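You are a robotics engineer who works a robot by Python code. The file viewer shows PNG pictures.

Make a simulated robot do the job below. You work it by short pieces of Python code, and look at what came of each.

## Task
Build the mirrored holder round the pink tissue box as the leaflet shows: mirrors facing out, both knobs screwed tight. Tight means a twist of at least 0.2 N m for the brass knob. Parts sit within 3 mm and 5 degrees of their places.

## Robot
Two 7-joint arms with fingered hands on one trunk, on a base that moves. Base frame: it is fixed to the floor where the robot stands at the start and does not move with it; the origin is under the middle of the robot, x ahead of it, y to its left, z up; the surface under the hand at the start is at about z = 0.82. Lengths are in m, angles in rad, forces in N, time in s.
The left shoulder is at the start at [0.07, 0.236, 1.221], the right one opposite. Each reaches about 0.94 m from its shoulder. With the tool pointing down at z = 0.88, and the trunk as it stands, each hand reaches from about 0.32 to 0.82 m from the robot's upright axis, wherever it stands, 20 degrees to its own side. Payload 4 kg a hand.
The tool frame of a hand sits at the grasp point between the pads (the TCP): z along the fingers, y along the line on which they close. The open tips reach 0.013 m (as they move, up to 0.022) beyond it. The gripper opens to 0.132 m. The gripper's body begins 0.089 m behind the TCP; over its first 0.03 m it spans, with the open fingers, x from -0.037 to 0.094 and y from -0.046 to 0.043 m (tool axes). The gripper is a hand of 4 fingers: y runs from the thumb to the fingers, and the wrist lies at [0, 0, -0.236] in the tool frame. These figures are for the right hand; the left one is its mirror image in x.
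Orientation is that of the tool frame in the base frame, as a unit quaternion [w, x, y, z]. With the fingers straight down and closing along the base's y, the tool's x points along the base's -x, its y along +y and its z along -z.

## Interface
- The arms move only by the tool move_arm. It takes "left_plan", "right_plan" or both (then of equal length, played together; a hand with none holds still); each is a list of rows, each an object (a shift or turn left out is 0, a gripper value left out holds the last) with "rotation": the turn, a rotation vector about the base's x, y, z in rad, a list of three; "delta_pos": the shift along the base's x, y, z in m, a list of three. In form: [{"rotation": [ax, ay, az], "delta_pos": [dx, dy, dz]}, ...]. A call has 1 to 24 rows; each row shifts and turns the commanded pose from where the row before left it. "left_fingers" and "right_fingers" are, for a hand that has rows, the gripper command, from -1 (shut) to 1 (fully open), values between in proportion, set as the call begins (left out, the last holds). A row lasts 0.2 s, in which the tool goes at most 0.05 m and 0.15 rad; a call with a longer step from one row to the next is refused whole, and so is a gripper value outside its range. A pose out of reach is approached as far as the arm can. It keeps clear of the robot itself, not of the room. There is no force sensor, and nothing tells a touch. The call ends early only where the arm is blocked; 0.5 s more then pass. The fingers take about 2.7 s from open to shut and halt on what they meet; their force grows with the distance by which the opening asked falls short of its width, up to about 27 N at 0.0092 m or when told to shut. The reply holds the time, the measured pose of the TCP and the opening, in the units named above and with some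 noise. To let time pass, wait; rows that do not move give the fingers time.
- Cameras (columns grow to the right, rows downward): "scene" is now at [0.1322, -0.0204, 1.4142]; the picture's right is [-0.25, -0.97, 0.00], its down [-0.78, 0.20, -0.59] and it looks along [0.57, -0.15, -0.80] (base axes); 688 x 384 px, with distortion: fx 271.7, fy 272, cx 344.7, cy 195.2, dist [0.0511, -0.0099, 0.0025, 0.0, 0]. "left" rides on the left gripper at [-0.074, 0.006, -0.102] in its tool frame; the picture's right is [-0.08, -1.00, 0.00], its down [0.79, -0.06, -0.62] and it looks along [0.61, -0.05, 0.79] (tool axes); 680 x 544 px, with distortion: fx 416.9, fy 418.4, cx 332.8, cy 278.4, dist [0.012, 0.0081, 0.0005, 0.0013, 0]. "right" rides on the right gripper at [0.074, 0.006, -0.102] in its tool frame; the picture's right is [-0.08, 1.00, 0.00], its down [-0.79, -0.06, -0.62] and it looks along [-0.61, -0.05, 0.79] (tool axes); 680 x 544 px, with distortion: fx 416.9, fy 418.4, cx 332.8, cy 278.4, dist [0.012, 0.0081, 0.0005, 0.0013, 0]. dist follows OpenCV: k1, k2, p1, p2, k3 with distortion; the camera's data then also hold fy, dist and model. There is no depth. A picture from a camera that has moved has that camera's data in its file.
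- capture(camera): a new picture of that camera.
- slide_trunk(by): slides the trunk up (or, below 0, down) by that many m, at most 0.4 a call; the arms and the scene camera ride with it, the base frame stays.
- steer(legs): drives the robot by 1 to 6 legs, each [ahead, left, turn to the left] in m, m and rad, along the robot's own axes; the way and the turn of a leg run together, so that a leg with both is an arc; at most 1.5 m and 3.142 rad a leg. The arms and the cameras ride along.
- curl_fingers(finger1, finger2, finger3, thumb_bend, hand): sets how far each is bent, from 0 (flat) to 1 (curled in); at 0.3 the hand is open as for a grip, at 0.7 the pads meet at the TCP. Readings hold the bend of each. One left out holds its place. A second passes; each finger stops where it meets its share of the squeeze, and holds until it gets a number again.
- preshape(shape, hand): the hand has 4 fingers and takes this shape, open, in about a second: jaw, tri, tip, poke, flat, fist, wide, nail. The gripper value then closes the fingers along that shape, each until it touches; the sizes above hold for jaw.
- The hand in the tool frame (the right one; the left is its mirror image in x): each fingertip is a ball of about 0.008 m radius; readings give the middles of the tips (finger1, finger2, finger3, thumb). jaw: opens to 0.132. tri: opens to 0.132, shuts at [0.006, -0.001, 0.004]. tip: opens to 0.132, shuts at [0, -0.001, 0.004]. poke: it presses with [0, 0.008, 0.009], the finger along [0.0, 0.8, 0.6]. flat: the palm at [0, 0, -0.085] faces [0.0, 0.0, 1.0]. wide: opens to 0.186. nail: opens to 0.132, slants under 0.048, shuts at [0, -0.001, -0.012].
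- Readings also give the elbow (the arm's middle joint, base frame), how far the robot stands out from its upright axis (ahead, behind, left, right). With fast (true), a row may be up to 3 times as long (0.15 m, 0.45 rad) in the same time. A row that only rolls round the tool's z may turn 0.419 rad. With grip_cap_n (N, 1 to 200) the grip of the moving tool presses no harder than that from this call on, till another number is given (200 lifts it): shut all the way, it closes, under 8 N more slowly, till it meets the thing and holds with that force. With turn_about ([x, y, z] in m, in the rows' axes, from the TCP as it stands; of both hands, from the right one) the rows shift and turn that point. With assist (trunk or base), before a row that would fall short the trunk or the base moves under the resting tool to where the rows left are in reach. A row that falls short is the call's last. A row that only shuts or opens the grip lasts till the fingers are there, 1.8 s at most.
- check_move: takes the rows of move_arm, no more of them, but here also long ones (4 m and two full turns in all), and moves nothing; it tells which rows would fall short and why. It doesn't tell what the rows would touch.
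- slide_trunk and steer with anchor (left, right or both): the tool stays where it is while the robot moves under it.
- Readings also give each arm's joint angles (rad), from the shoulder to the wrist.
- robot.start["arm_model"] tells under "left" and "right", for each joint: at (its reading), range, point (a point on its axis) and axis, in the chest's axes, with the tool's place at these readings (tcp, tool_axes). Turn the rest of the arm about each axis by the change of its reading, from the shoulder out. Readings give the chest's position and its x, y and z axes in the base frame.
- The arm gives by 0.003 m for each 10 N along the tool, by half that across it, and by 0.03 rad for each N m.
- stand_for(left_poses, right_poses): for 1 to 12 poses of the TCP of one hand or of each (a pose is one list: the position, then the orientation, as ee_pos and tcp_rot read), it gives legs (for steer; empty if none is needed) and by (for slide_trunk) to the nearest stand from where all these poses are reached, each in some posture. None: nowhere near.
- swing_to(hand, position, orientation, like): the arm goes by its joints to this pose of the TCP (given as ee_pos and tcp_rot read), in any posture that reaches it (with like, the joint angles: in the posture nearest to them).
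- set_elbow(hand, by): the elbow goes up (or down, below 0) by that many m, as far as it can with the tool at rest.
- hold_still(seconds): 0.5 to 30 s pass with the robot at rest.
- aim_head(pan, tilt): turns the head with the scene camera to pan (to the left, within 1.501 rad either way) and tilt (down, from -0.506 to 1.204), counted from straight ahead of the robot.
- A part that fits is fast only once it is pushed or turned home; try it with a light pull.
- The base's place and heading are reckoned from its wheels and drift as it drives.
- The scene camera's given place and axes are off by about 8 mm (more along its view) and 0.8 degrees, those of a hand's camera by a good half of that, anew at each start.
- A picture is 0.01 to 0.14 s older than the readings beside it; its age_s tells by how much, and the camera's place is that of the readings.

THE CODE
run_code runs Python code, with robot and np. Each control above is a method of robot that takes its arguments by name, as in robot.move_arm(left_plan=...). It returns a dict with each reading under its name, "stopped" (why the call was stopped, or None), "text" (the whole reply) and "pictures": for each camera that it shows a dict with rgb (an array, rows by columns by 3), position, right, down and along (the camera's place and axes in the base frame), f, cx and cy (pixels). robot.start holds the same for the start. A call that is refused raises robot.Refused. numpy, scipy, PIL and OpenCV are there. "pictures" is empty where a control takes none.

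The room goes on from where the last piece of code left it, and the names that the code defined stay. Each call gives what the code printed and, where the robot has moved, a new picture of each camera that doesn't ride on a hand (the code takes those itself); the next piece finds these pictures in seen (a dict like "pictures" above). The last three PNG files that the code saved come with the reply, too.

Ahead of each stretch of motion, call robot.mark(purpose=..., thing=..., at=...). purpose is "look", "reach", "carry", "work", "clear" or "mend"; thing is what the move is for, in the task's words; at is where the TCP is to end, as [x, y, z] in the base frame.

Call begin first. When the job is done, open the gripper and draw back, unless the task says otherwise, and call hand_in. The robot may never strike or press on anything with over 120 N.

Request:
begin()

```text
The code runs in /workdir/runs/start0.
clock: 0.0
left_ee_pos: [0.5233, 0.1989, 1.1334]
left_tcp_rot: [-0.001, -0.001, 1.0, 0.0]
left_finger_gap: 0.1319
left_shape: jaw
left_bend: [0.3, 0.3, 0.3, 0.3]
left_fingertips: [[-0.0231, 0.0733, 0.0048], [0.0003, 0.0743, 0.0058], [0.0225, 0.0734, 0.0052], [0.0005, -0.0758, 0.0043]]
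left_joint angles: [2.388, 0.536, -2.073, 1.7, -1.461, 0.668, -2.117]
left_elbow: [0.2963, 0.3902, 1.4409]
right_ee_pos: [0.4844, -0.2492, 1.1196]
right_tcp_rot: [0.0, 0.001, 1.0, 0.001]
right_finger_gap: 0.132
right_shape: jaw
right_bend: [0.3, 0.3, 0.3, 0.3]
right_fingertips: [[0.0228, 0.0744, 0.0052], [-0.0007, 0.0742, 0.0047], [-0.0224, 0.0742, 0.0047], [-0.0002, -0.0758, 0.004]]
right_joint angles: [-0.482, 2.555, 0.703, 1.934, -1.155, 0.742, 1.112]
right_elbow: [0.2294, -0.409, 1.4754]
trunk travel left (down, up): [-0.7, 0.24]
robot x, y, heading: [0.0009, 0.0015, 0.001]
stands out: [0.624, 0.288, 0.47, 0.493]
chest position: [0.0042, 0.0005, 1.2213]
chest axes: [[1.0, 0.0, -0.0033], [0.0, 1.0, 0.0002], [0.0033, -0.0002, 1.0]]
head pan, tilt: [-0.255, 0.932]
at 0 s; pictures: scene
```

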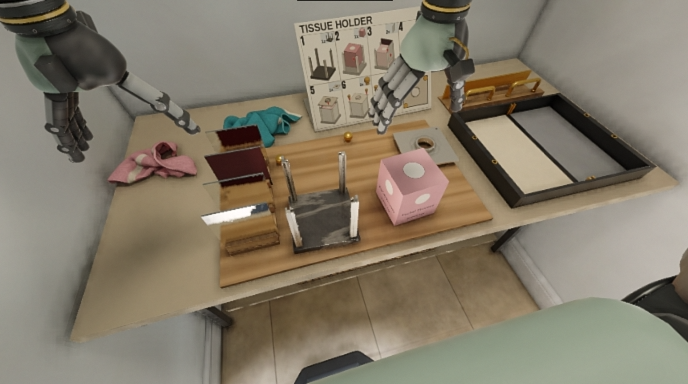

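```python
from PIL import Image
import json
print(robot.start.keys())
for k,v in robot.start.items():
    if k not in('pictures','text'): print(k, v)
P={}
for c in ['scene','left','right']:
    r=robot.capture(camera=c)
    p=r['pictures'][c]; P[c]=p
    print(c,{k:v for k,v in p.items() if k!='rgb'})
    im=Image.fromarray(p['rgb'])
    if c=='scene': im=im.resize((im.width*3,im.height*3),Image.LANCZOS)
    else: im=im.resize((im.width*2,im.height*2),Image.LANCZOS)
    im.save(f'{c}0.png')
```

```text
dict_keys(['stopped', 'text', 'clock', 'left_ee_pos', 'left_tcp_rot', 'left_finger_gap', 'left_shape', 'left_bend', 'left_fingertips', 'left_joint angles', 'left_elbow', 'right_ee_pos', 'right_tcp_rot', 'right_finger_gap', 'right_shape', 'right_bend', 'right_fingertips', 'right_joint angles', 'right_elbow', 'trunk travel left (down, up)', 'robot x, y, heading', 'stands out', 'chest position', 'chest axes', 'head pan, tilt', 'pictures', 'arm_model'])
stopped None
clock 0.0
left_ee_pos [0.5233, 0.1989, 1.1334]
left_tcp_rot [-0.001, -0.001, 1.0, 0.0]
left_finger_gap 0.1319
left_shape jaw
left_bend [0.3, 0.3, 0.3, 0.3]
left_fingertips [[-0.0231, 0.0733, 0.0048], [0.0003, 0.0743, 0.0058], [0.0225, 0.0734, 0.0052], [0.0005, -0.0758, 0.0043]]
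left_joint angles [2.388, 0.536, -2.073, 1.7, -1.461, 0.668, -2.117]
left_elbow [0.2963, 0.3902, 1.4409]
right_ee_pos [0.4844, -0.2492, 1.1196]
right_tcp_rot [0.0, 0.001, 1.0, 0.001]
right_finger_gap 0.132
right_shape jaw
right_bend [0.3, 0.3, 0.3, 0.3]
right_fingertips [[0.0228, 0.0744, 0.0052], [-0.0007, 0.0742, 0.0047], [-0.0224, 0.0742, 0.0047], [-0.0002, -0.0758, 0.004]]
right_joint angles [-0.482, 2.555, 0.703, 1.934, -1.155, 0.742, 1.112]
right_elbow [0.2294, -0.409, 1.4754]
trunk travel left (down, up) [-0.7, 0.24]
robot x, y, heading [0.0009, 0.0015, 0.001]
stands out [0.624, 0.288, 0.47, 0.493]
chest position [0.0042, 0.0005, 1.2213]
chest axes [[1.0, 0.0, -0.0033], [0.0, 1.0, 0.0002], [0.0033, -0.0002, 1.0]]
head pan, tilt [-0.255, 0.932]
arm_model {'left': {'at': [2.38813, 0.53494, -2.07275, 1.70065, -1.46119, 0.66898, -2.11761], 'range': [[-1.15192, 2.96706], [-0.40143, 2.56563], [-2.56563, 2.56563], [0.03491, 2.51327], [-1.46608, 1.46608], [-2.00713, 2.00713], [-3.00197, 3.00197]], 'point': [[0.0659, 0.1624, 0.0005], [0.0659, 0.2357, 0.0005], [0.127, 0.2888, 0.066], [0.2903, 0.3891, 0.219], [0.4723, 0.1739, 0.2155], [0.5143, 0.1992, 0.1542], [0.5146, 0.1992, 0.0992]], 'axis': [[0.0, -1.0, 0.0002], [-0.7316, 0.0001, 0.6817], [-0.5865, -0.5099, -0.6293], [0.4741, 0.4138, -0.7771], [-0.6666, -0.4079, -0.6239], [-0.5199, 0.8542, -0.0031], [-0.0057, 0.0002, 1.0]], 'slides': [False, False, False, False, False, False, False], 'tcp': [0.5156, 0.1992, -0.0821], 'tool_axes': [[-1.0, 0.0001, -0.0057], [0.0001, 1.0, -0.0002], [0.0057, -0.0002, -1.0]]}, 'right': {'at': [-0.48084, 2.55481, 0.70267, 1.93365, -1.15611, 0.74211, 1.11177], 'range': [[-1.15192, 2.96706], [-0.40143, 2.56563], [-2.56563, 2.56563], [0.03491, 2.51327], [-1.46608, 1.46608], [-2.00713, 2.00713], [-3.00197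, 3.00197]], 'point': [[0.0659, -0.1621, 0.0005], [0.0659, -0.2353, 0.0005], [0.1058, -0.293, 0.0776], [0.2253, -0.4107, 0.2564], [0.4285, -0.225, 0.1956], [0.4763, -0.2485, 0.138], [0.4767, -0.2485, 0.083]], 'axis': [[0.0, -1.0, 0.0002], [-0.8881, 0.0001, 0.4596], [0.3827, -0.5536, 0.7396], [-0.3798, 0.6355, 0.6722], [0.6567, -0.3265, 0.6798], [0.4433, 0.8964, 0.0024], [0.0058, -0.0002, -1.0]], 'slides': [False, False, False, False, False, False, False], 'tcp': [0.4777, -0.2485, -0.0983], 'tool_axes': [[-1.0, 0.0003, -0.0058], [0.0003, 1.0, -0.0002], [0.0058, -0.0002, -1.0]]}}
scene {'position': array([ 0.1322, -0.0204,  1.4142]), 'right': array([-2.520e-01, -9.677e-01,  7.000e-04]), 'down': array([-0.7787,  0.2023, -0.5939]), 'along': array([ 0.5746, -0.1502, -0.8045]), 'f': 271.7, 'cx': 344.7, 'cy': 195.2, 'fy': 272.0, 'dist': array([ 0.0511, -0.0099,  0.0025,  0.    ,  0.    ]), 'model': 'radial', 'age_s': 0.034}
left {'position': array([0.5977, 0.2045, 1.2363]), 'right': array([ 7.74e-02, -9.97e-01,  6.00e-04]), 'down': array([-0.7851, -0.0606,  0.6165]), 'along': array([-0.6145, -0.0481, -0.7874]), 'f': 416.9, 'cx': 332.8, 'cy': 278.4, 'fy': 418.4, 'dist': array([0.012 , 0.0081, 0.0005, 0.0013, 0.    ]), 'model': 'radial', 'age_s': 0.027}
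right {'position': array([ 0.4112, -0.2424,  1.22  ]), 'right': array([0.0771, 0.997 , 0.0018]), 'down': array([ 0.7858, -0.0619,  0.6155]), 'along': array([ 0.6137, -0.0461, -0.7881]), 'f': 416.9, 'cx': 332.8, 'cy': 278.4, 'fy': 418.4, 'dist': array([0.012 , 0.0081, 0.0005, 0.0013, 0.    ]), 'model': 'radial', 'age_s': 0.024}
at 0 s; pictures: left0.png, right0.png
```

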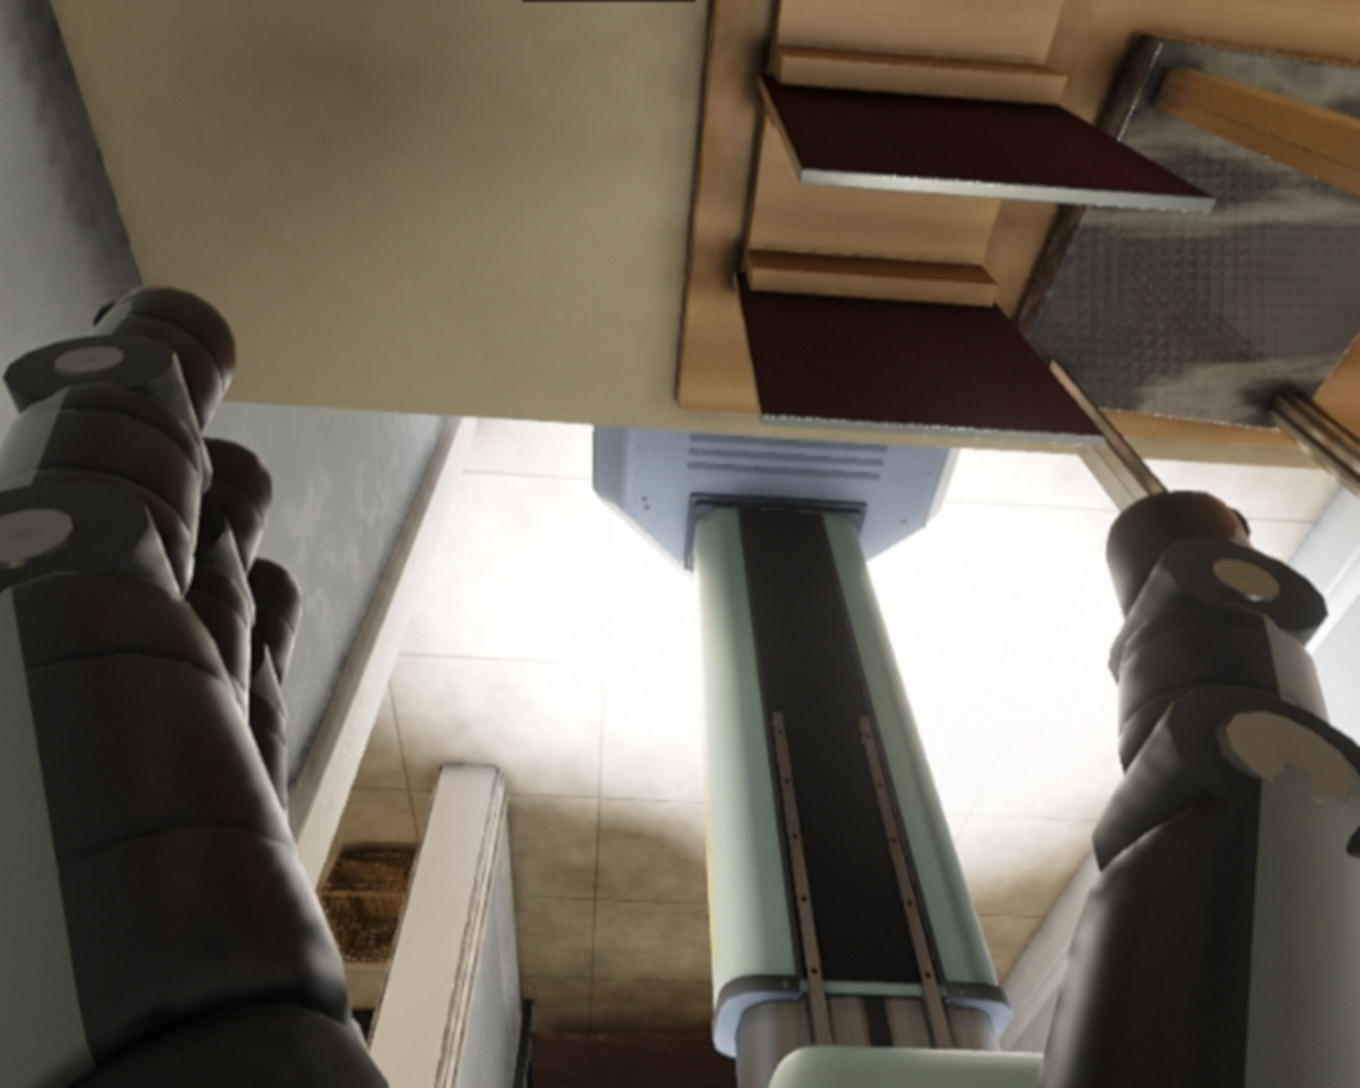

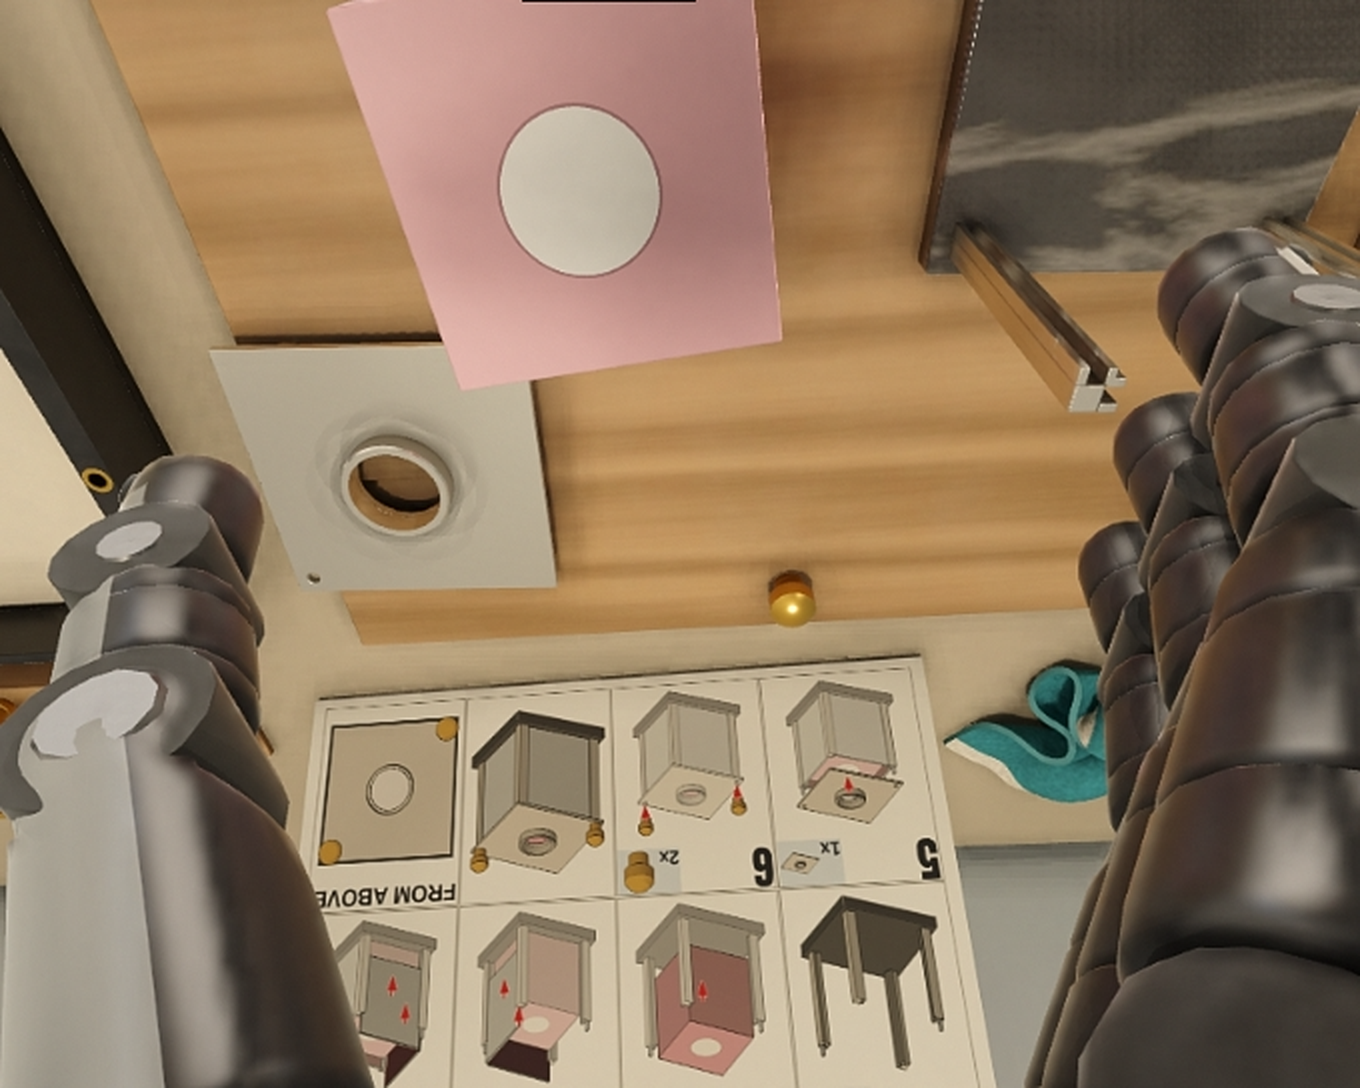

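View /workdir/runs/start0/scene0.png

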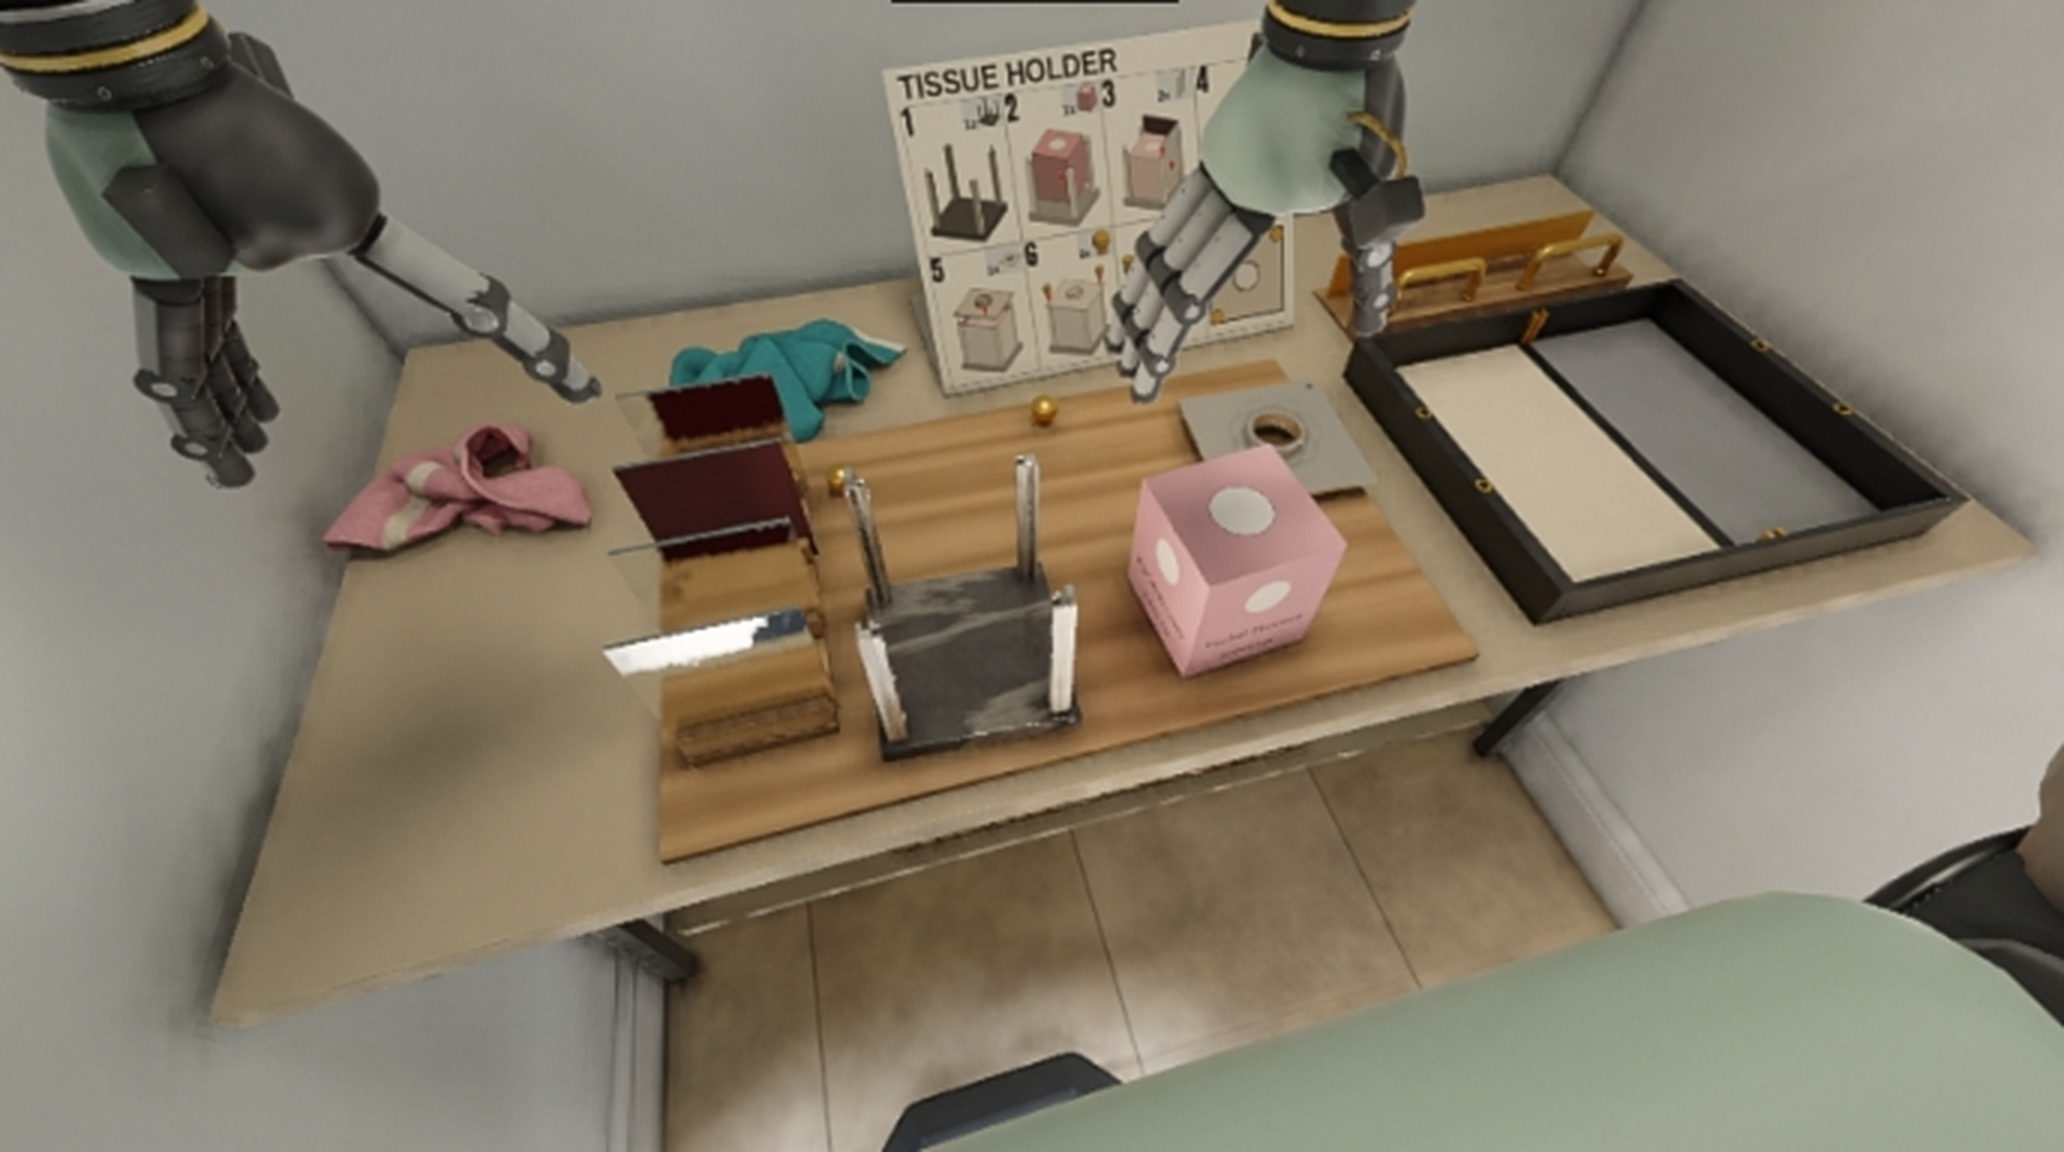

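```python
import cv2
from PIL import ImageDraw
from scipy.spatial.transform import Rotation as Rot
np.set_printoptions(precision=4,suppress=True,linewidth=160)
def Kof(p): return np.array([[p['f'],0,p['cx']],[0,p['fy'],p['cy']],[0,0,1.]])
def Rof(p):
    M=np.array([p['right'],p['down'],p['along']]).T
    U,_,Vt=np.linalg.svd(M); return U@Vt
def ray(p,uv):
    q=cv2.undistortPoints(np.array(uv,float).reshape(-1,1,2),Kof(p),np.array(p['dist'],float)).reshape(-1,2)
    d=(Rof(p)@np.c_[q,np.ones(len(q))].T).T
    d/=np.linalg.norm(d,axis=1)[:,None]
    return d[0] if np.ndim(uv)==1 else d
def onz(p,uv,z):
    d=ray(p,uv); o=np.array(p['position'])
    return o+d*((z-o[2])/d[...,2])[...,None]
def proj(p,X):
    X=np.array(X,float); Xc=(X.reshape(-1,3)-p['position'])@Rof(p)
    uv,_=cv2.projectPoints(Xc,np.zeros(3),np.zeros(3),Kof(p),np.array(p['dist'],float))
    uv=uv.reshape(-1,2); return uv[0] if X.ndim==1 else uv
def tri(obs):
    A=np.zeros((3,3));b=np.zeros(3)
    for p,uv in obs:
        d=ray(p,uv);M=np.eye(3)-np.outer(d,d);A+=M;b+=M@p['position']
    X=np.linalg.solve(A,b)
    return X,[np.round(proj(p,X)-uv,1) for p,uv in obs]
def cap(c,n=1):
    ps=[robot.capture(camera=c)['pictures'][c] for i in range(n)]
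    p=dict(ps[-1]); p['rgb']=np.mean([q['rgb'].astype(float) for q in ps],0).round().astype(np.uint8)
    for k in ['position','right','down','along']: p[k]=np.mean([q[k] for q in ps],0)
    return p
def crop(p,box,s,name,grid=10,pts=None,lines=None,gamma=1.0,rot=False):
    x0,y0,x1,y1=[int(v) for v in box]
    a=p['rgb']
    if gamma!=1: a=(255*(a/255.)**gamma).astype(np.uint8)
    im=Image.fromarray(a).crop((x0,y0,x1,y1)).resize(((x1-x0)*s,(y1-y0)*s),Image.BICUBIC)
    d=ImageDraw.Draw(im)
    T=lambda u,v:((u-x0+.5)*s,(v-y0+.5)*s)
    if grid:
        for u in range(-(-x0//grid)*grid,x1,grid):
            X=T(u,0)[0]; d.line([X,0,X,8],fill=(0,255,0)); d.text((X+2,8),str(u),fill=(0,255,0))
        for v in range(-(-y0//grid)*grid,y1,grid):
            Y=T(0,v)[1]; d.line([0,Y,8,Y],fill=(0,255,0)); d.text((10,Y-4),str(v),fill=(0,255,0))
        for u in range(-(-x0//grid)*grid,x1,grid):
            for v in range(-(-y0//grid)*grid,y1,grid):
                X,Y=T(u,v); d.ellipse([X-1,Y-1,X+1,Y+1],fill=(0,255,0))
    if pts is not None:
        for u,v in pts:
            X,Y=T(u,v); d.line([X-5,Y,X+5,Y],fill=(0,255,255)); d.line([X,Y-5,X,Y+5],fill=(0,255,255))
    if lines is not None:
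        for L in lines: d.line([T(*q) for q in L],fill=(0,255,255))
    if rot: im=im.rotate(180)
    im.save(name); return im
S0=cap('scene',6);R0=cap('right',6);L0=cap('left',6)
crop(R0,(140,320,510,544),5,'a.png',grid=0,rot=True)
crop(S0,(285,0,445,140),9,'b.png',grid=0)
crop(S0,(190,110,380,270),8,'c.png')
```

```text
at 0 s; pictures: a.png, b.png, c.png
```

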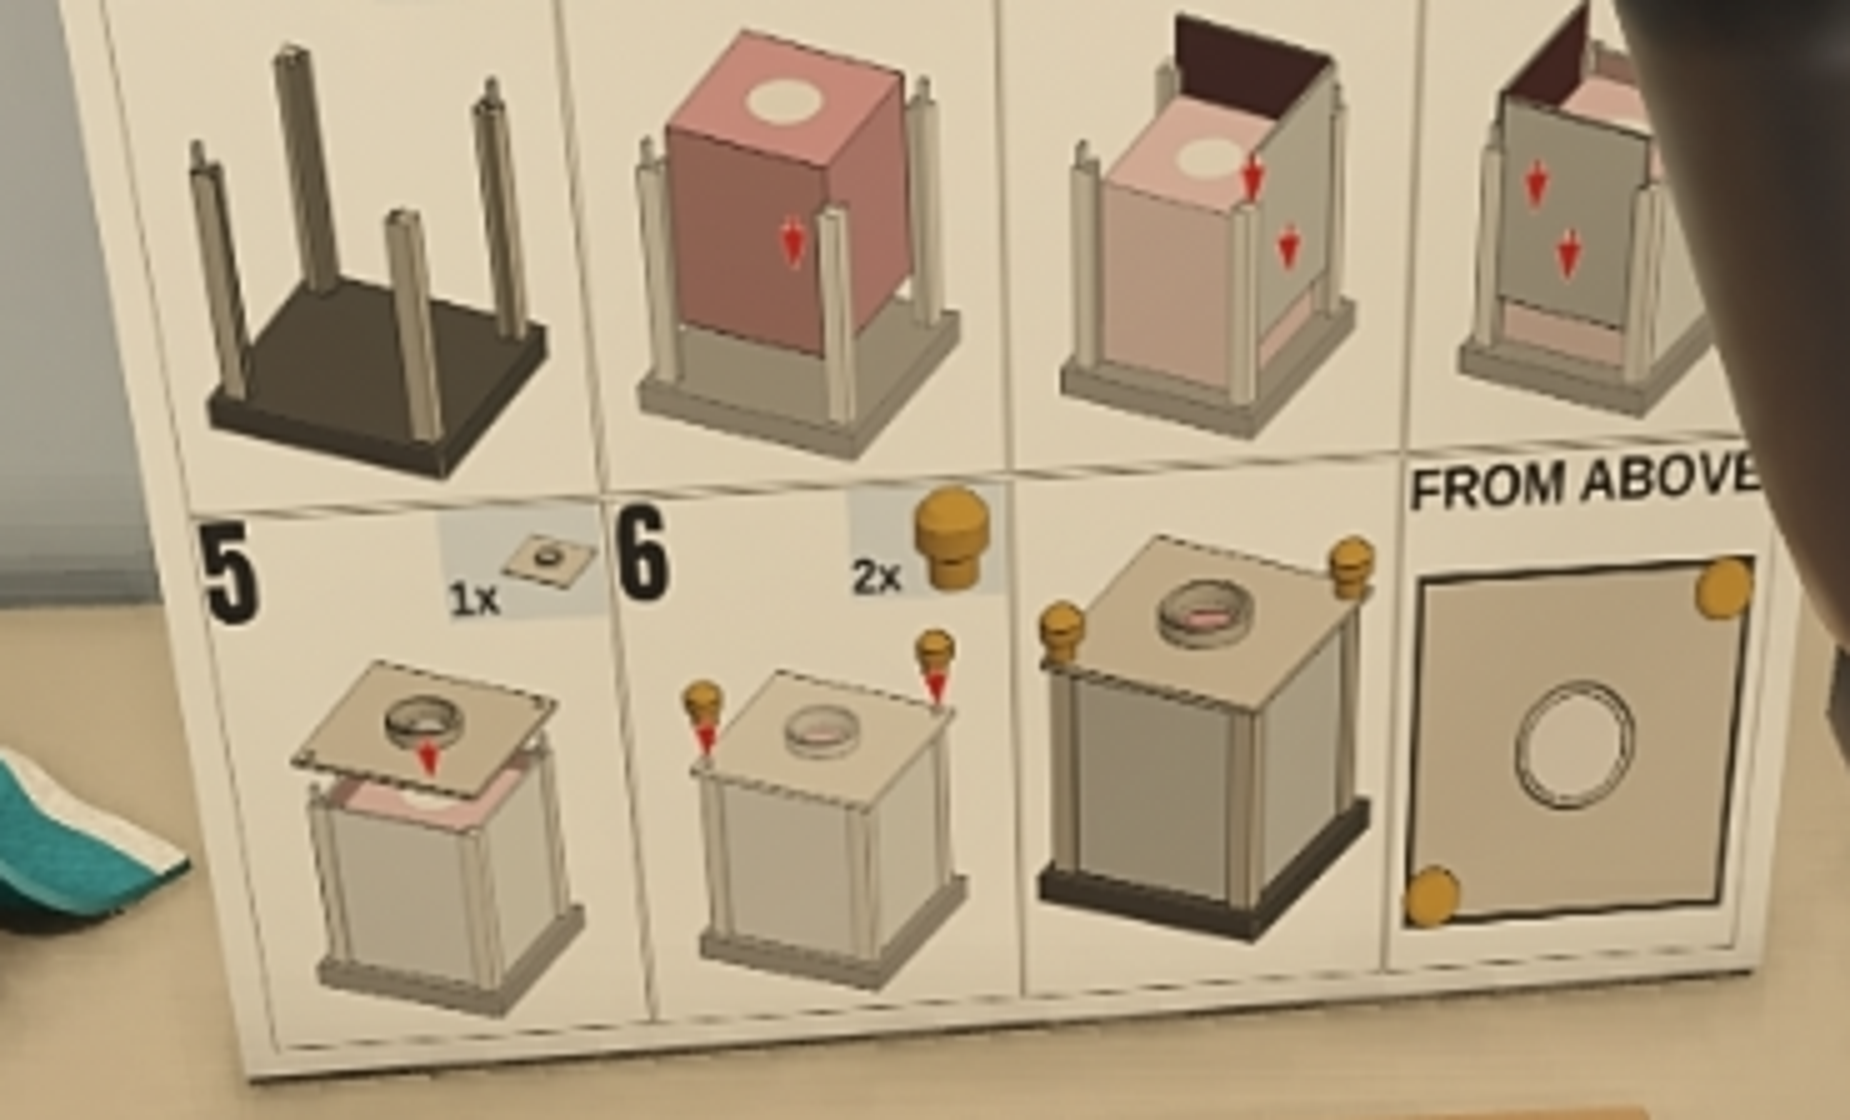

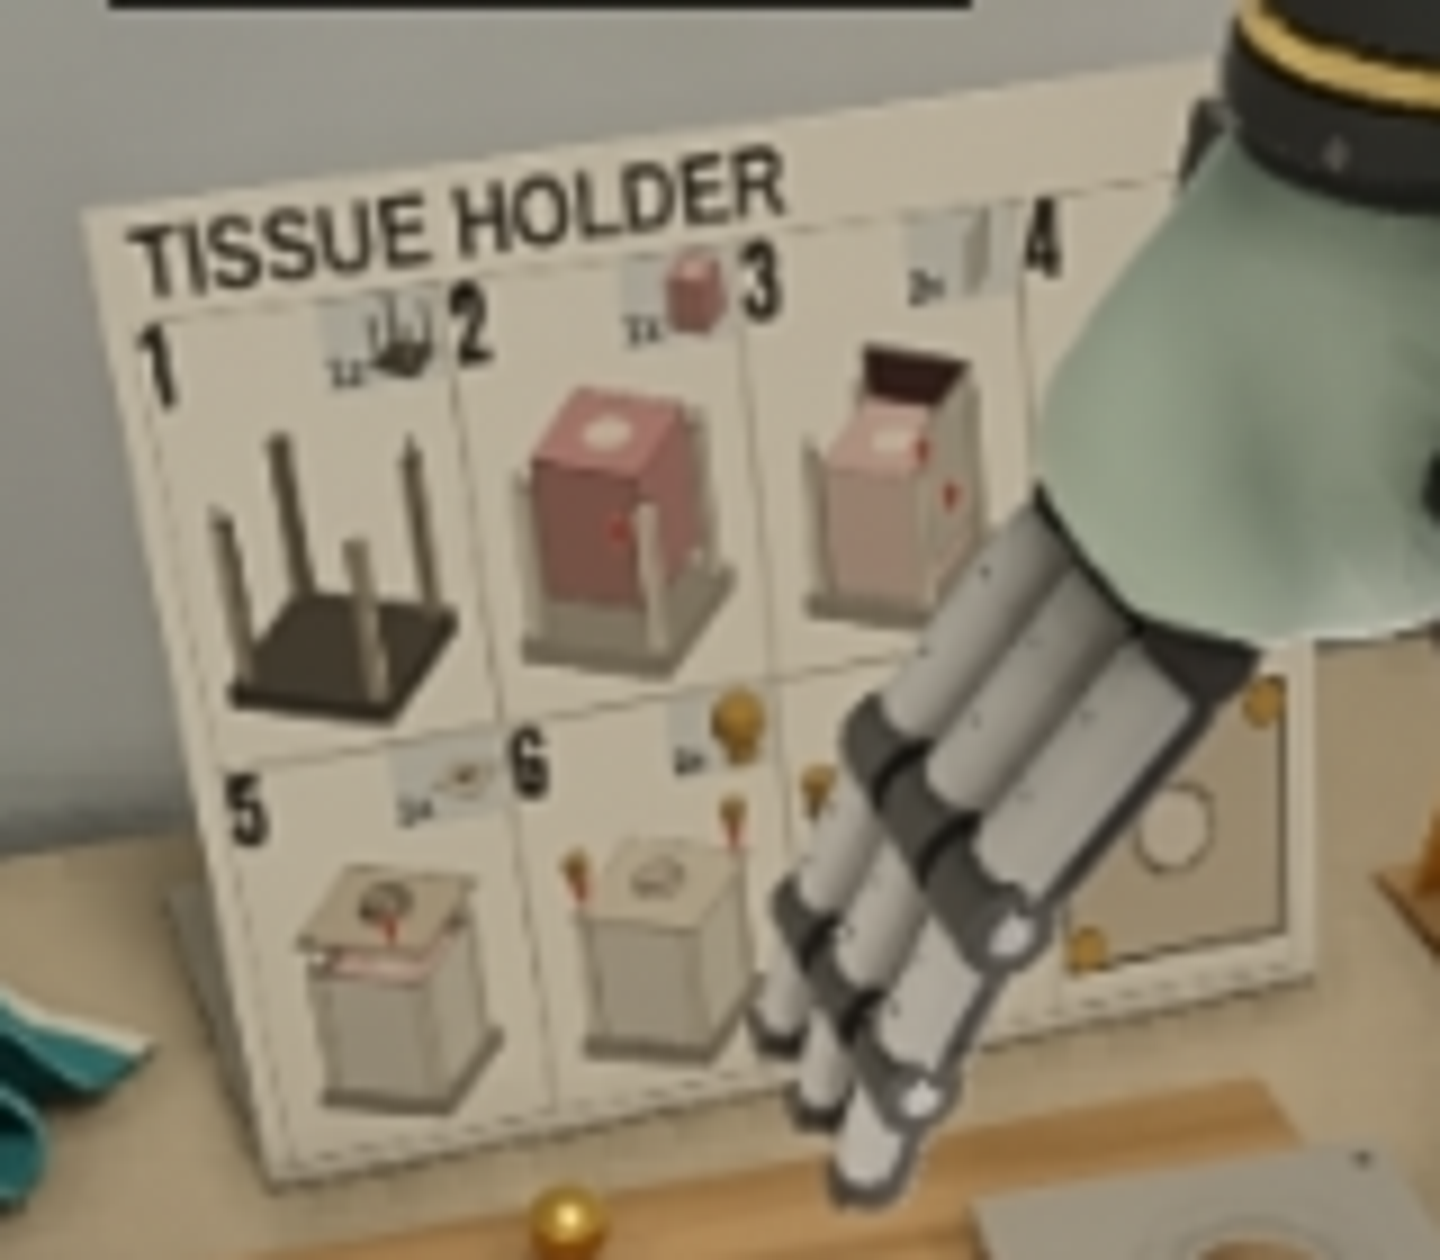

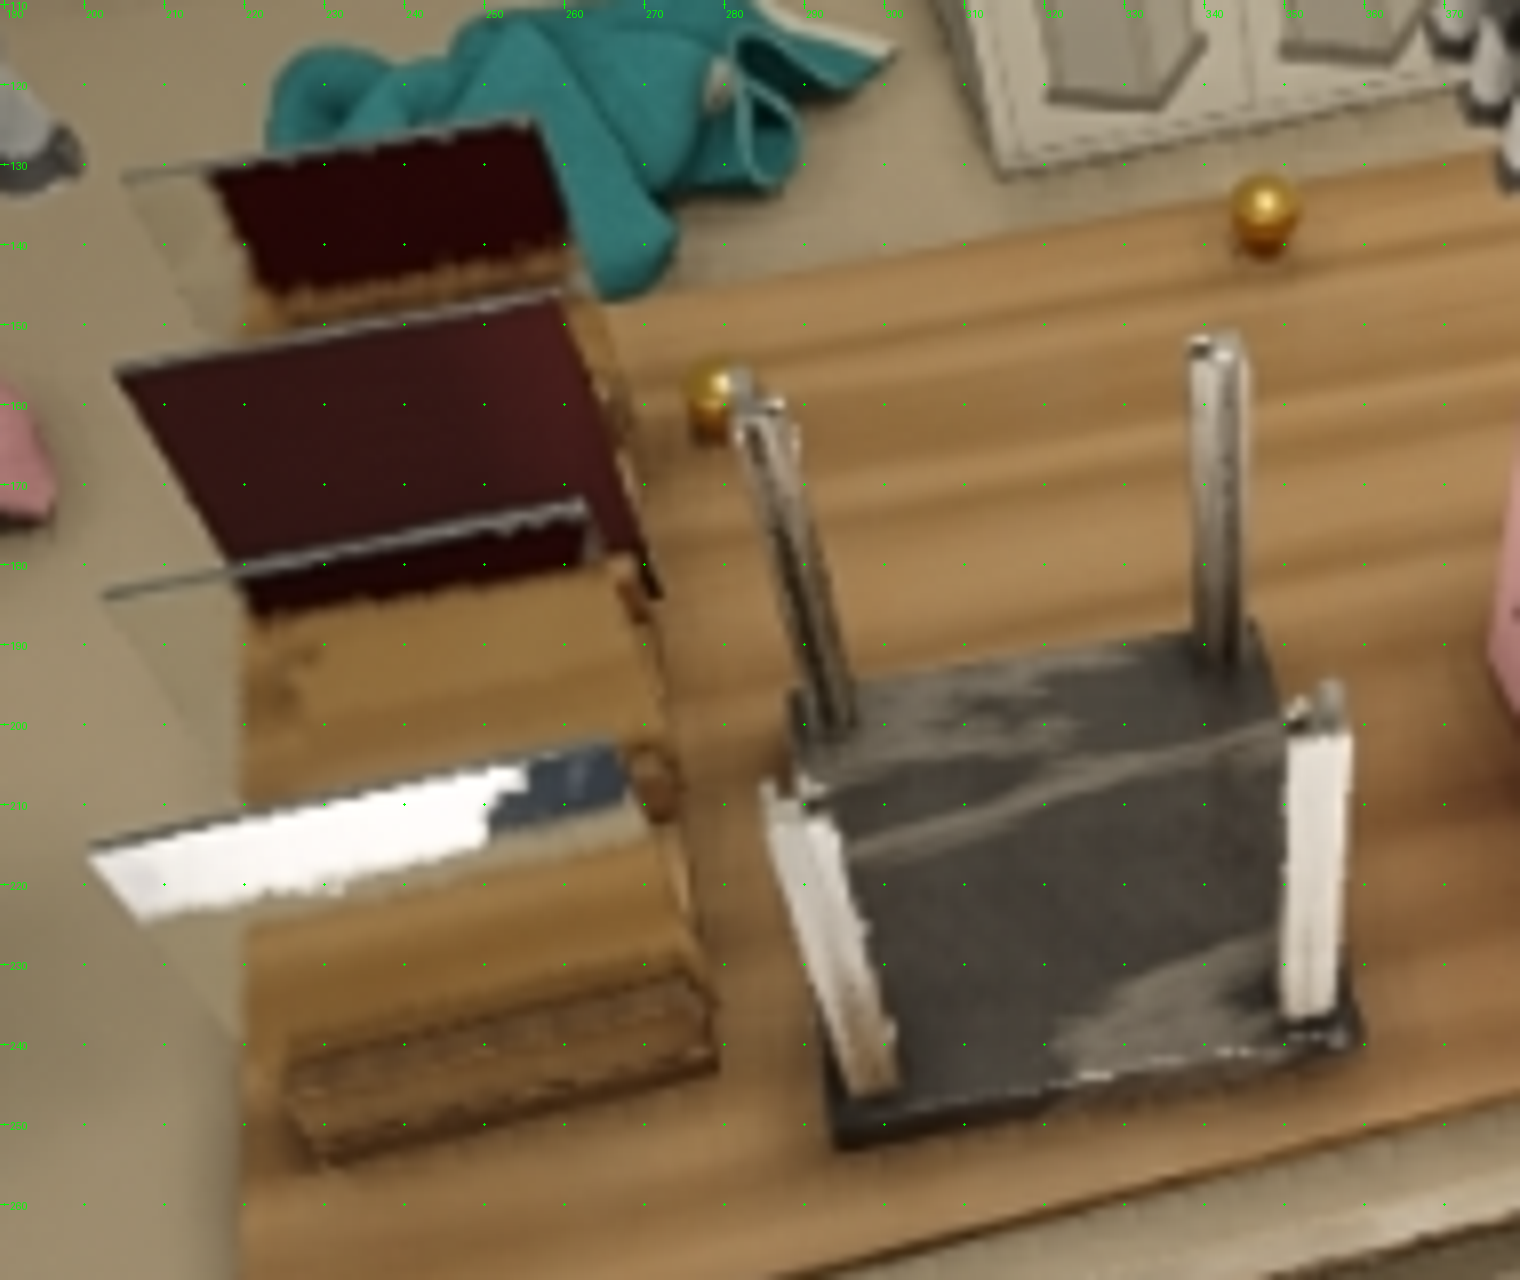

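```python
crop(R0,(440,80,680,230),6,'a.png')
crop(R0,(90,150,300,310),7,'b.png')
crop(L0,(330,0,680,260),4,'c.png',grid=20,gamma=0.7)
```

```text
at 0 s; pictures: a.png, b.png, c.png
```

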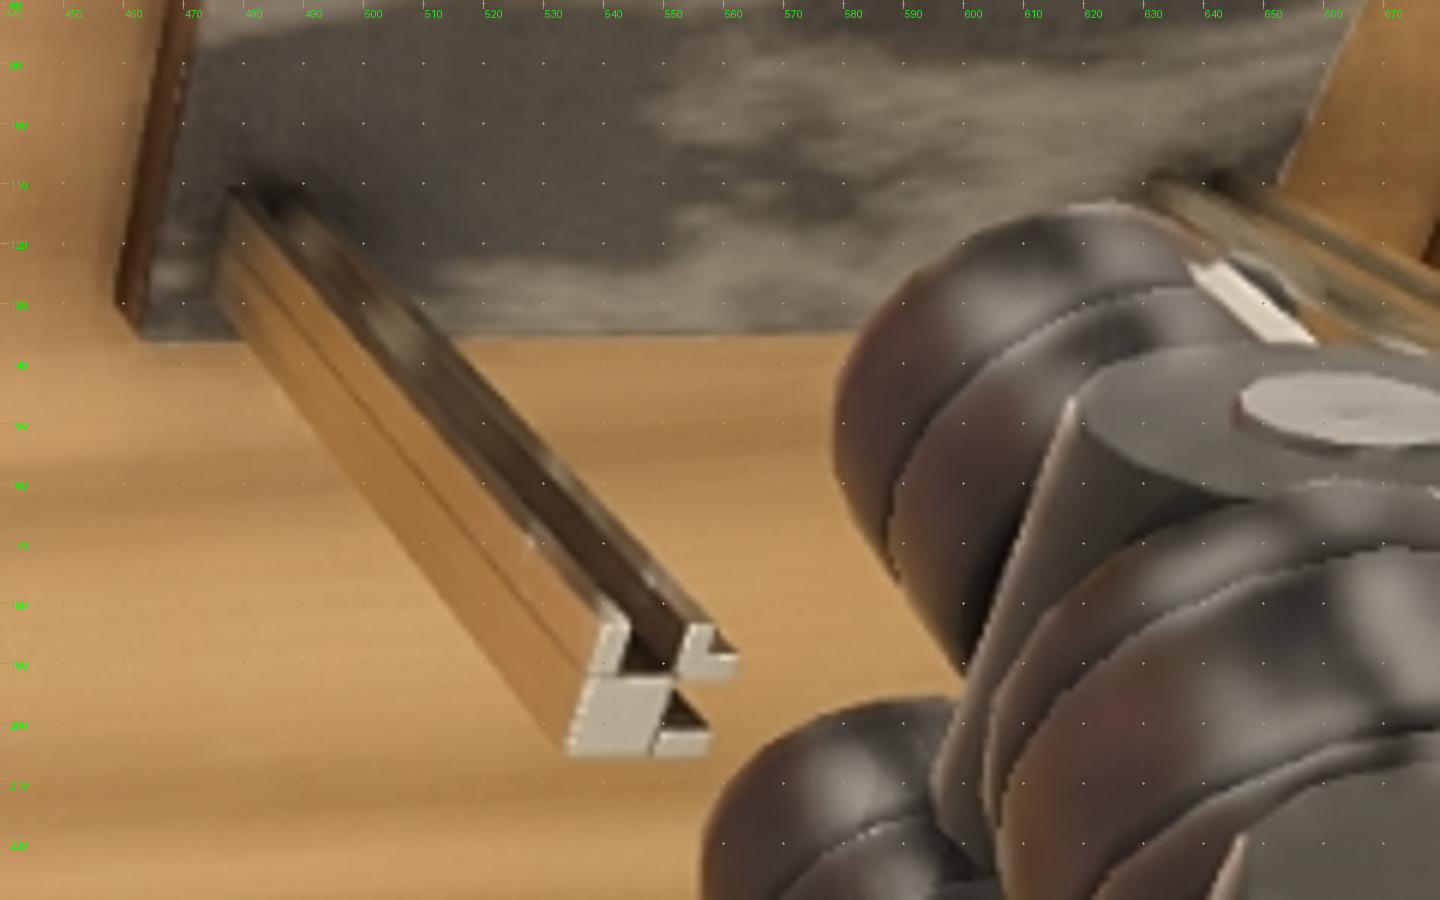

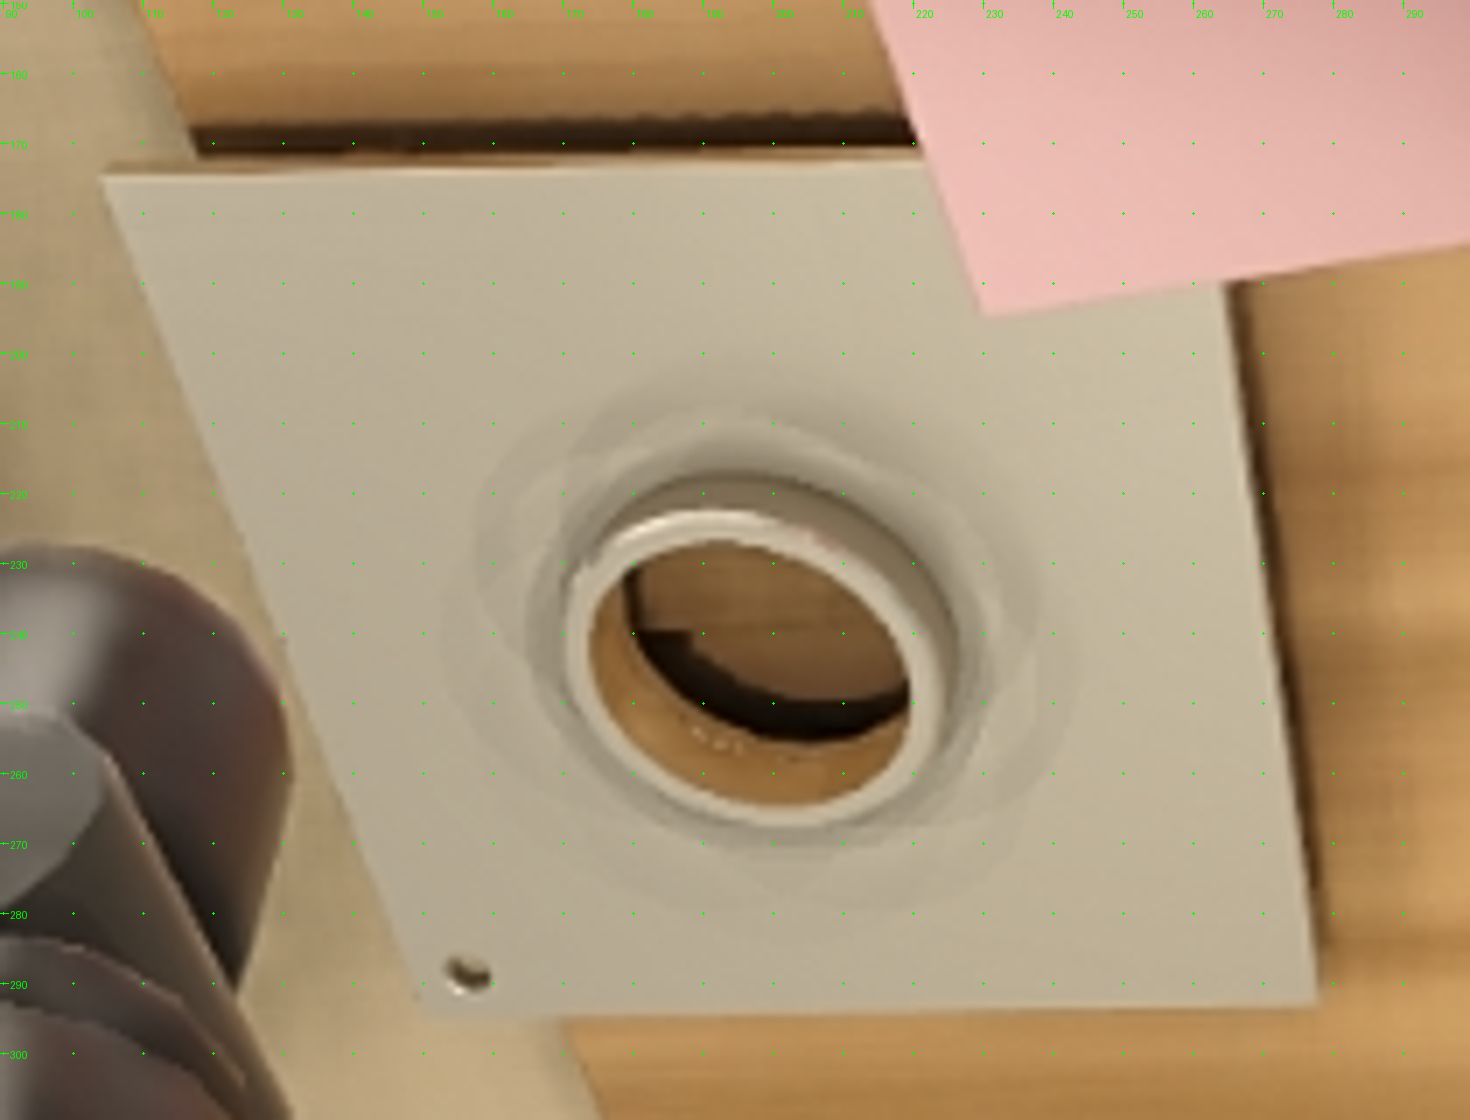

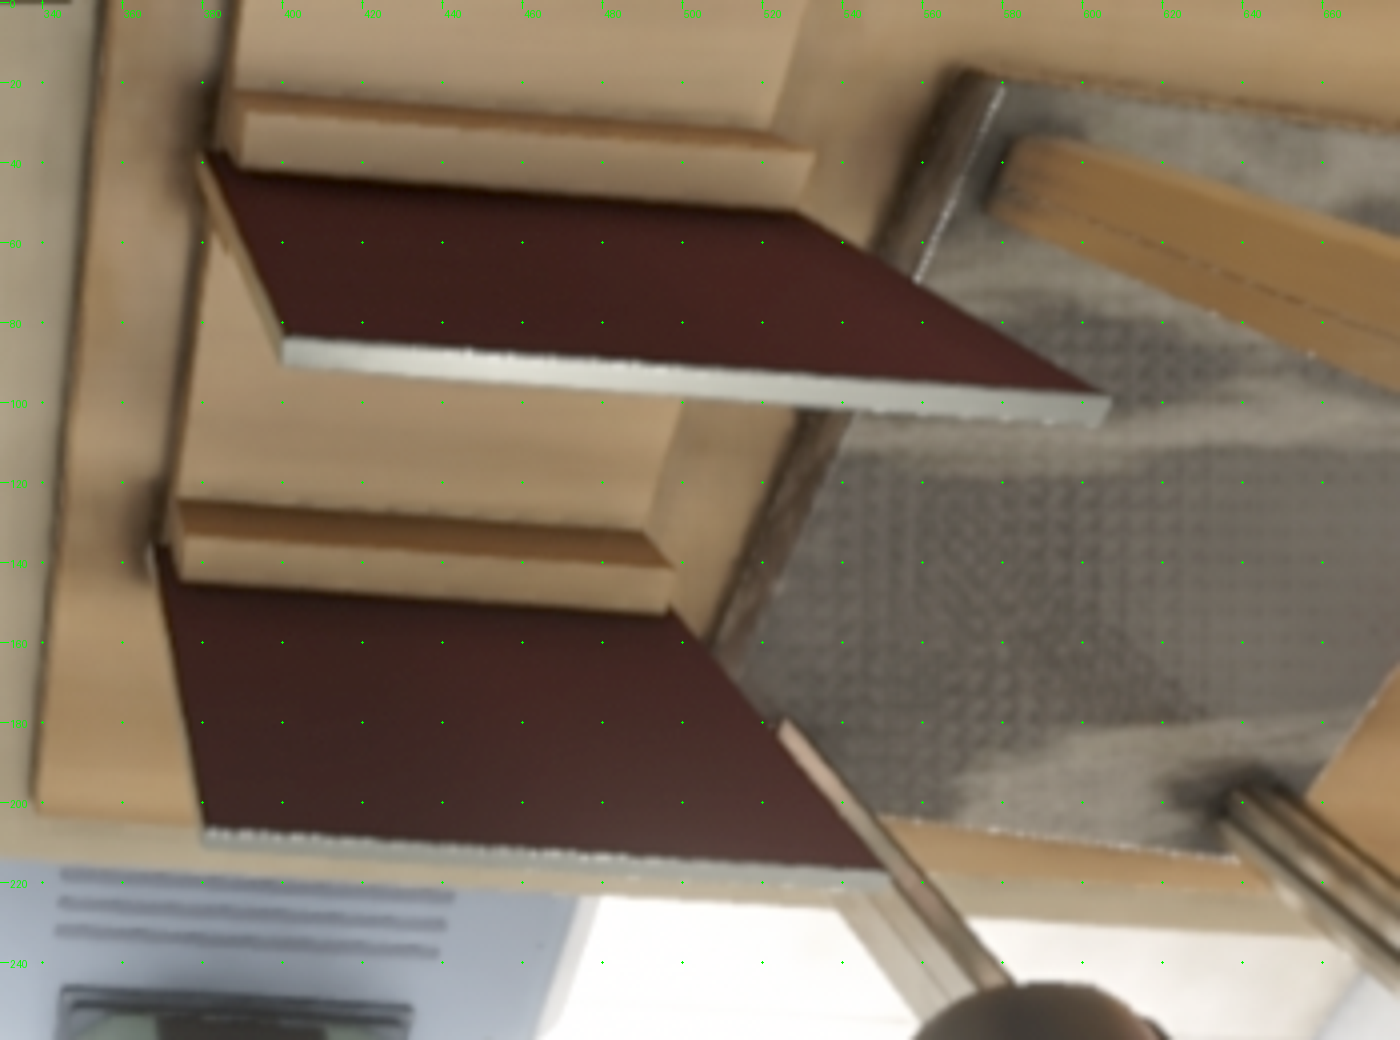

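```python
crop(S0,(365,115,475,235),11,'a.png')
crop(S0,(270,140,370,260),11,'b.png')
crop(R0,(150,0,430,330),4,'c.png',grid=20)
```

```text
at 0 s; pictures: a.png, b.png, c.png
```

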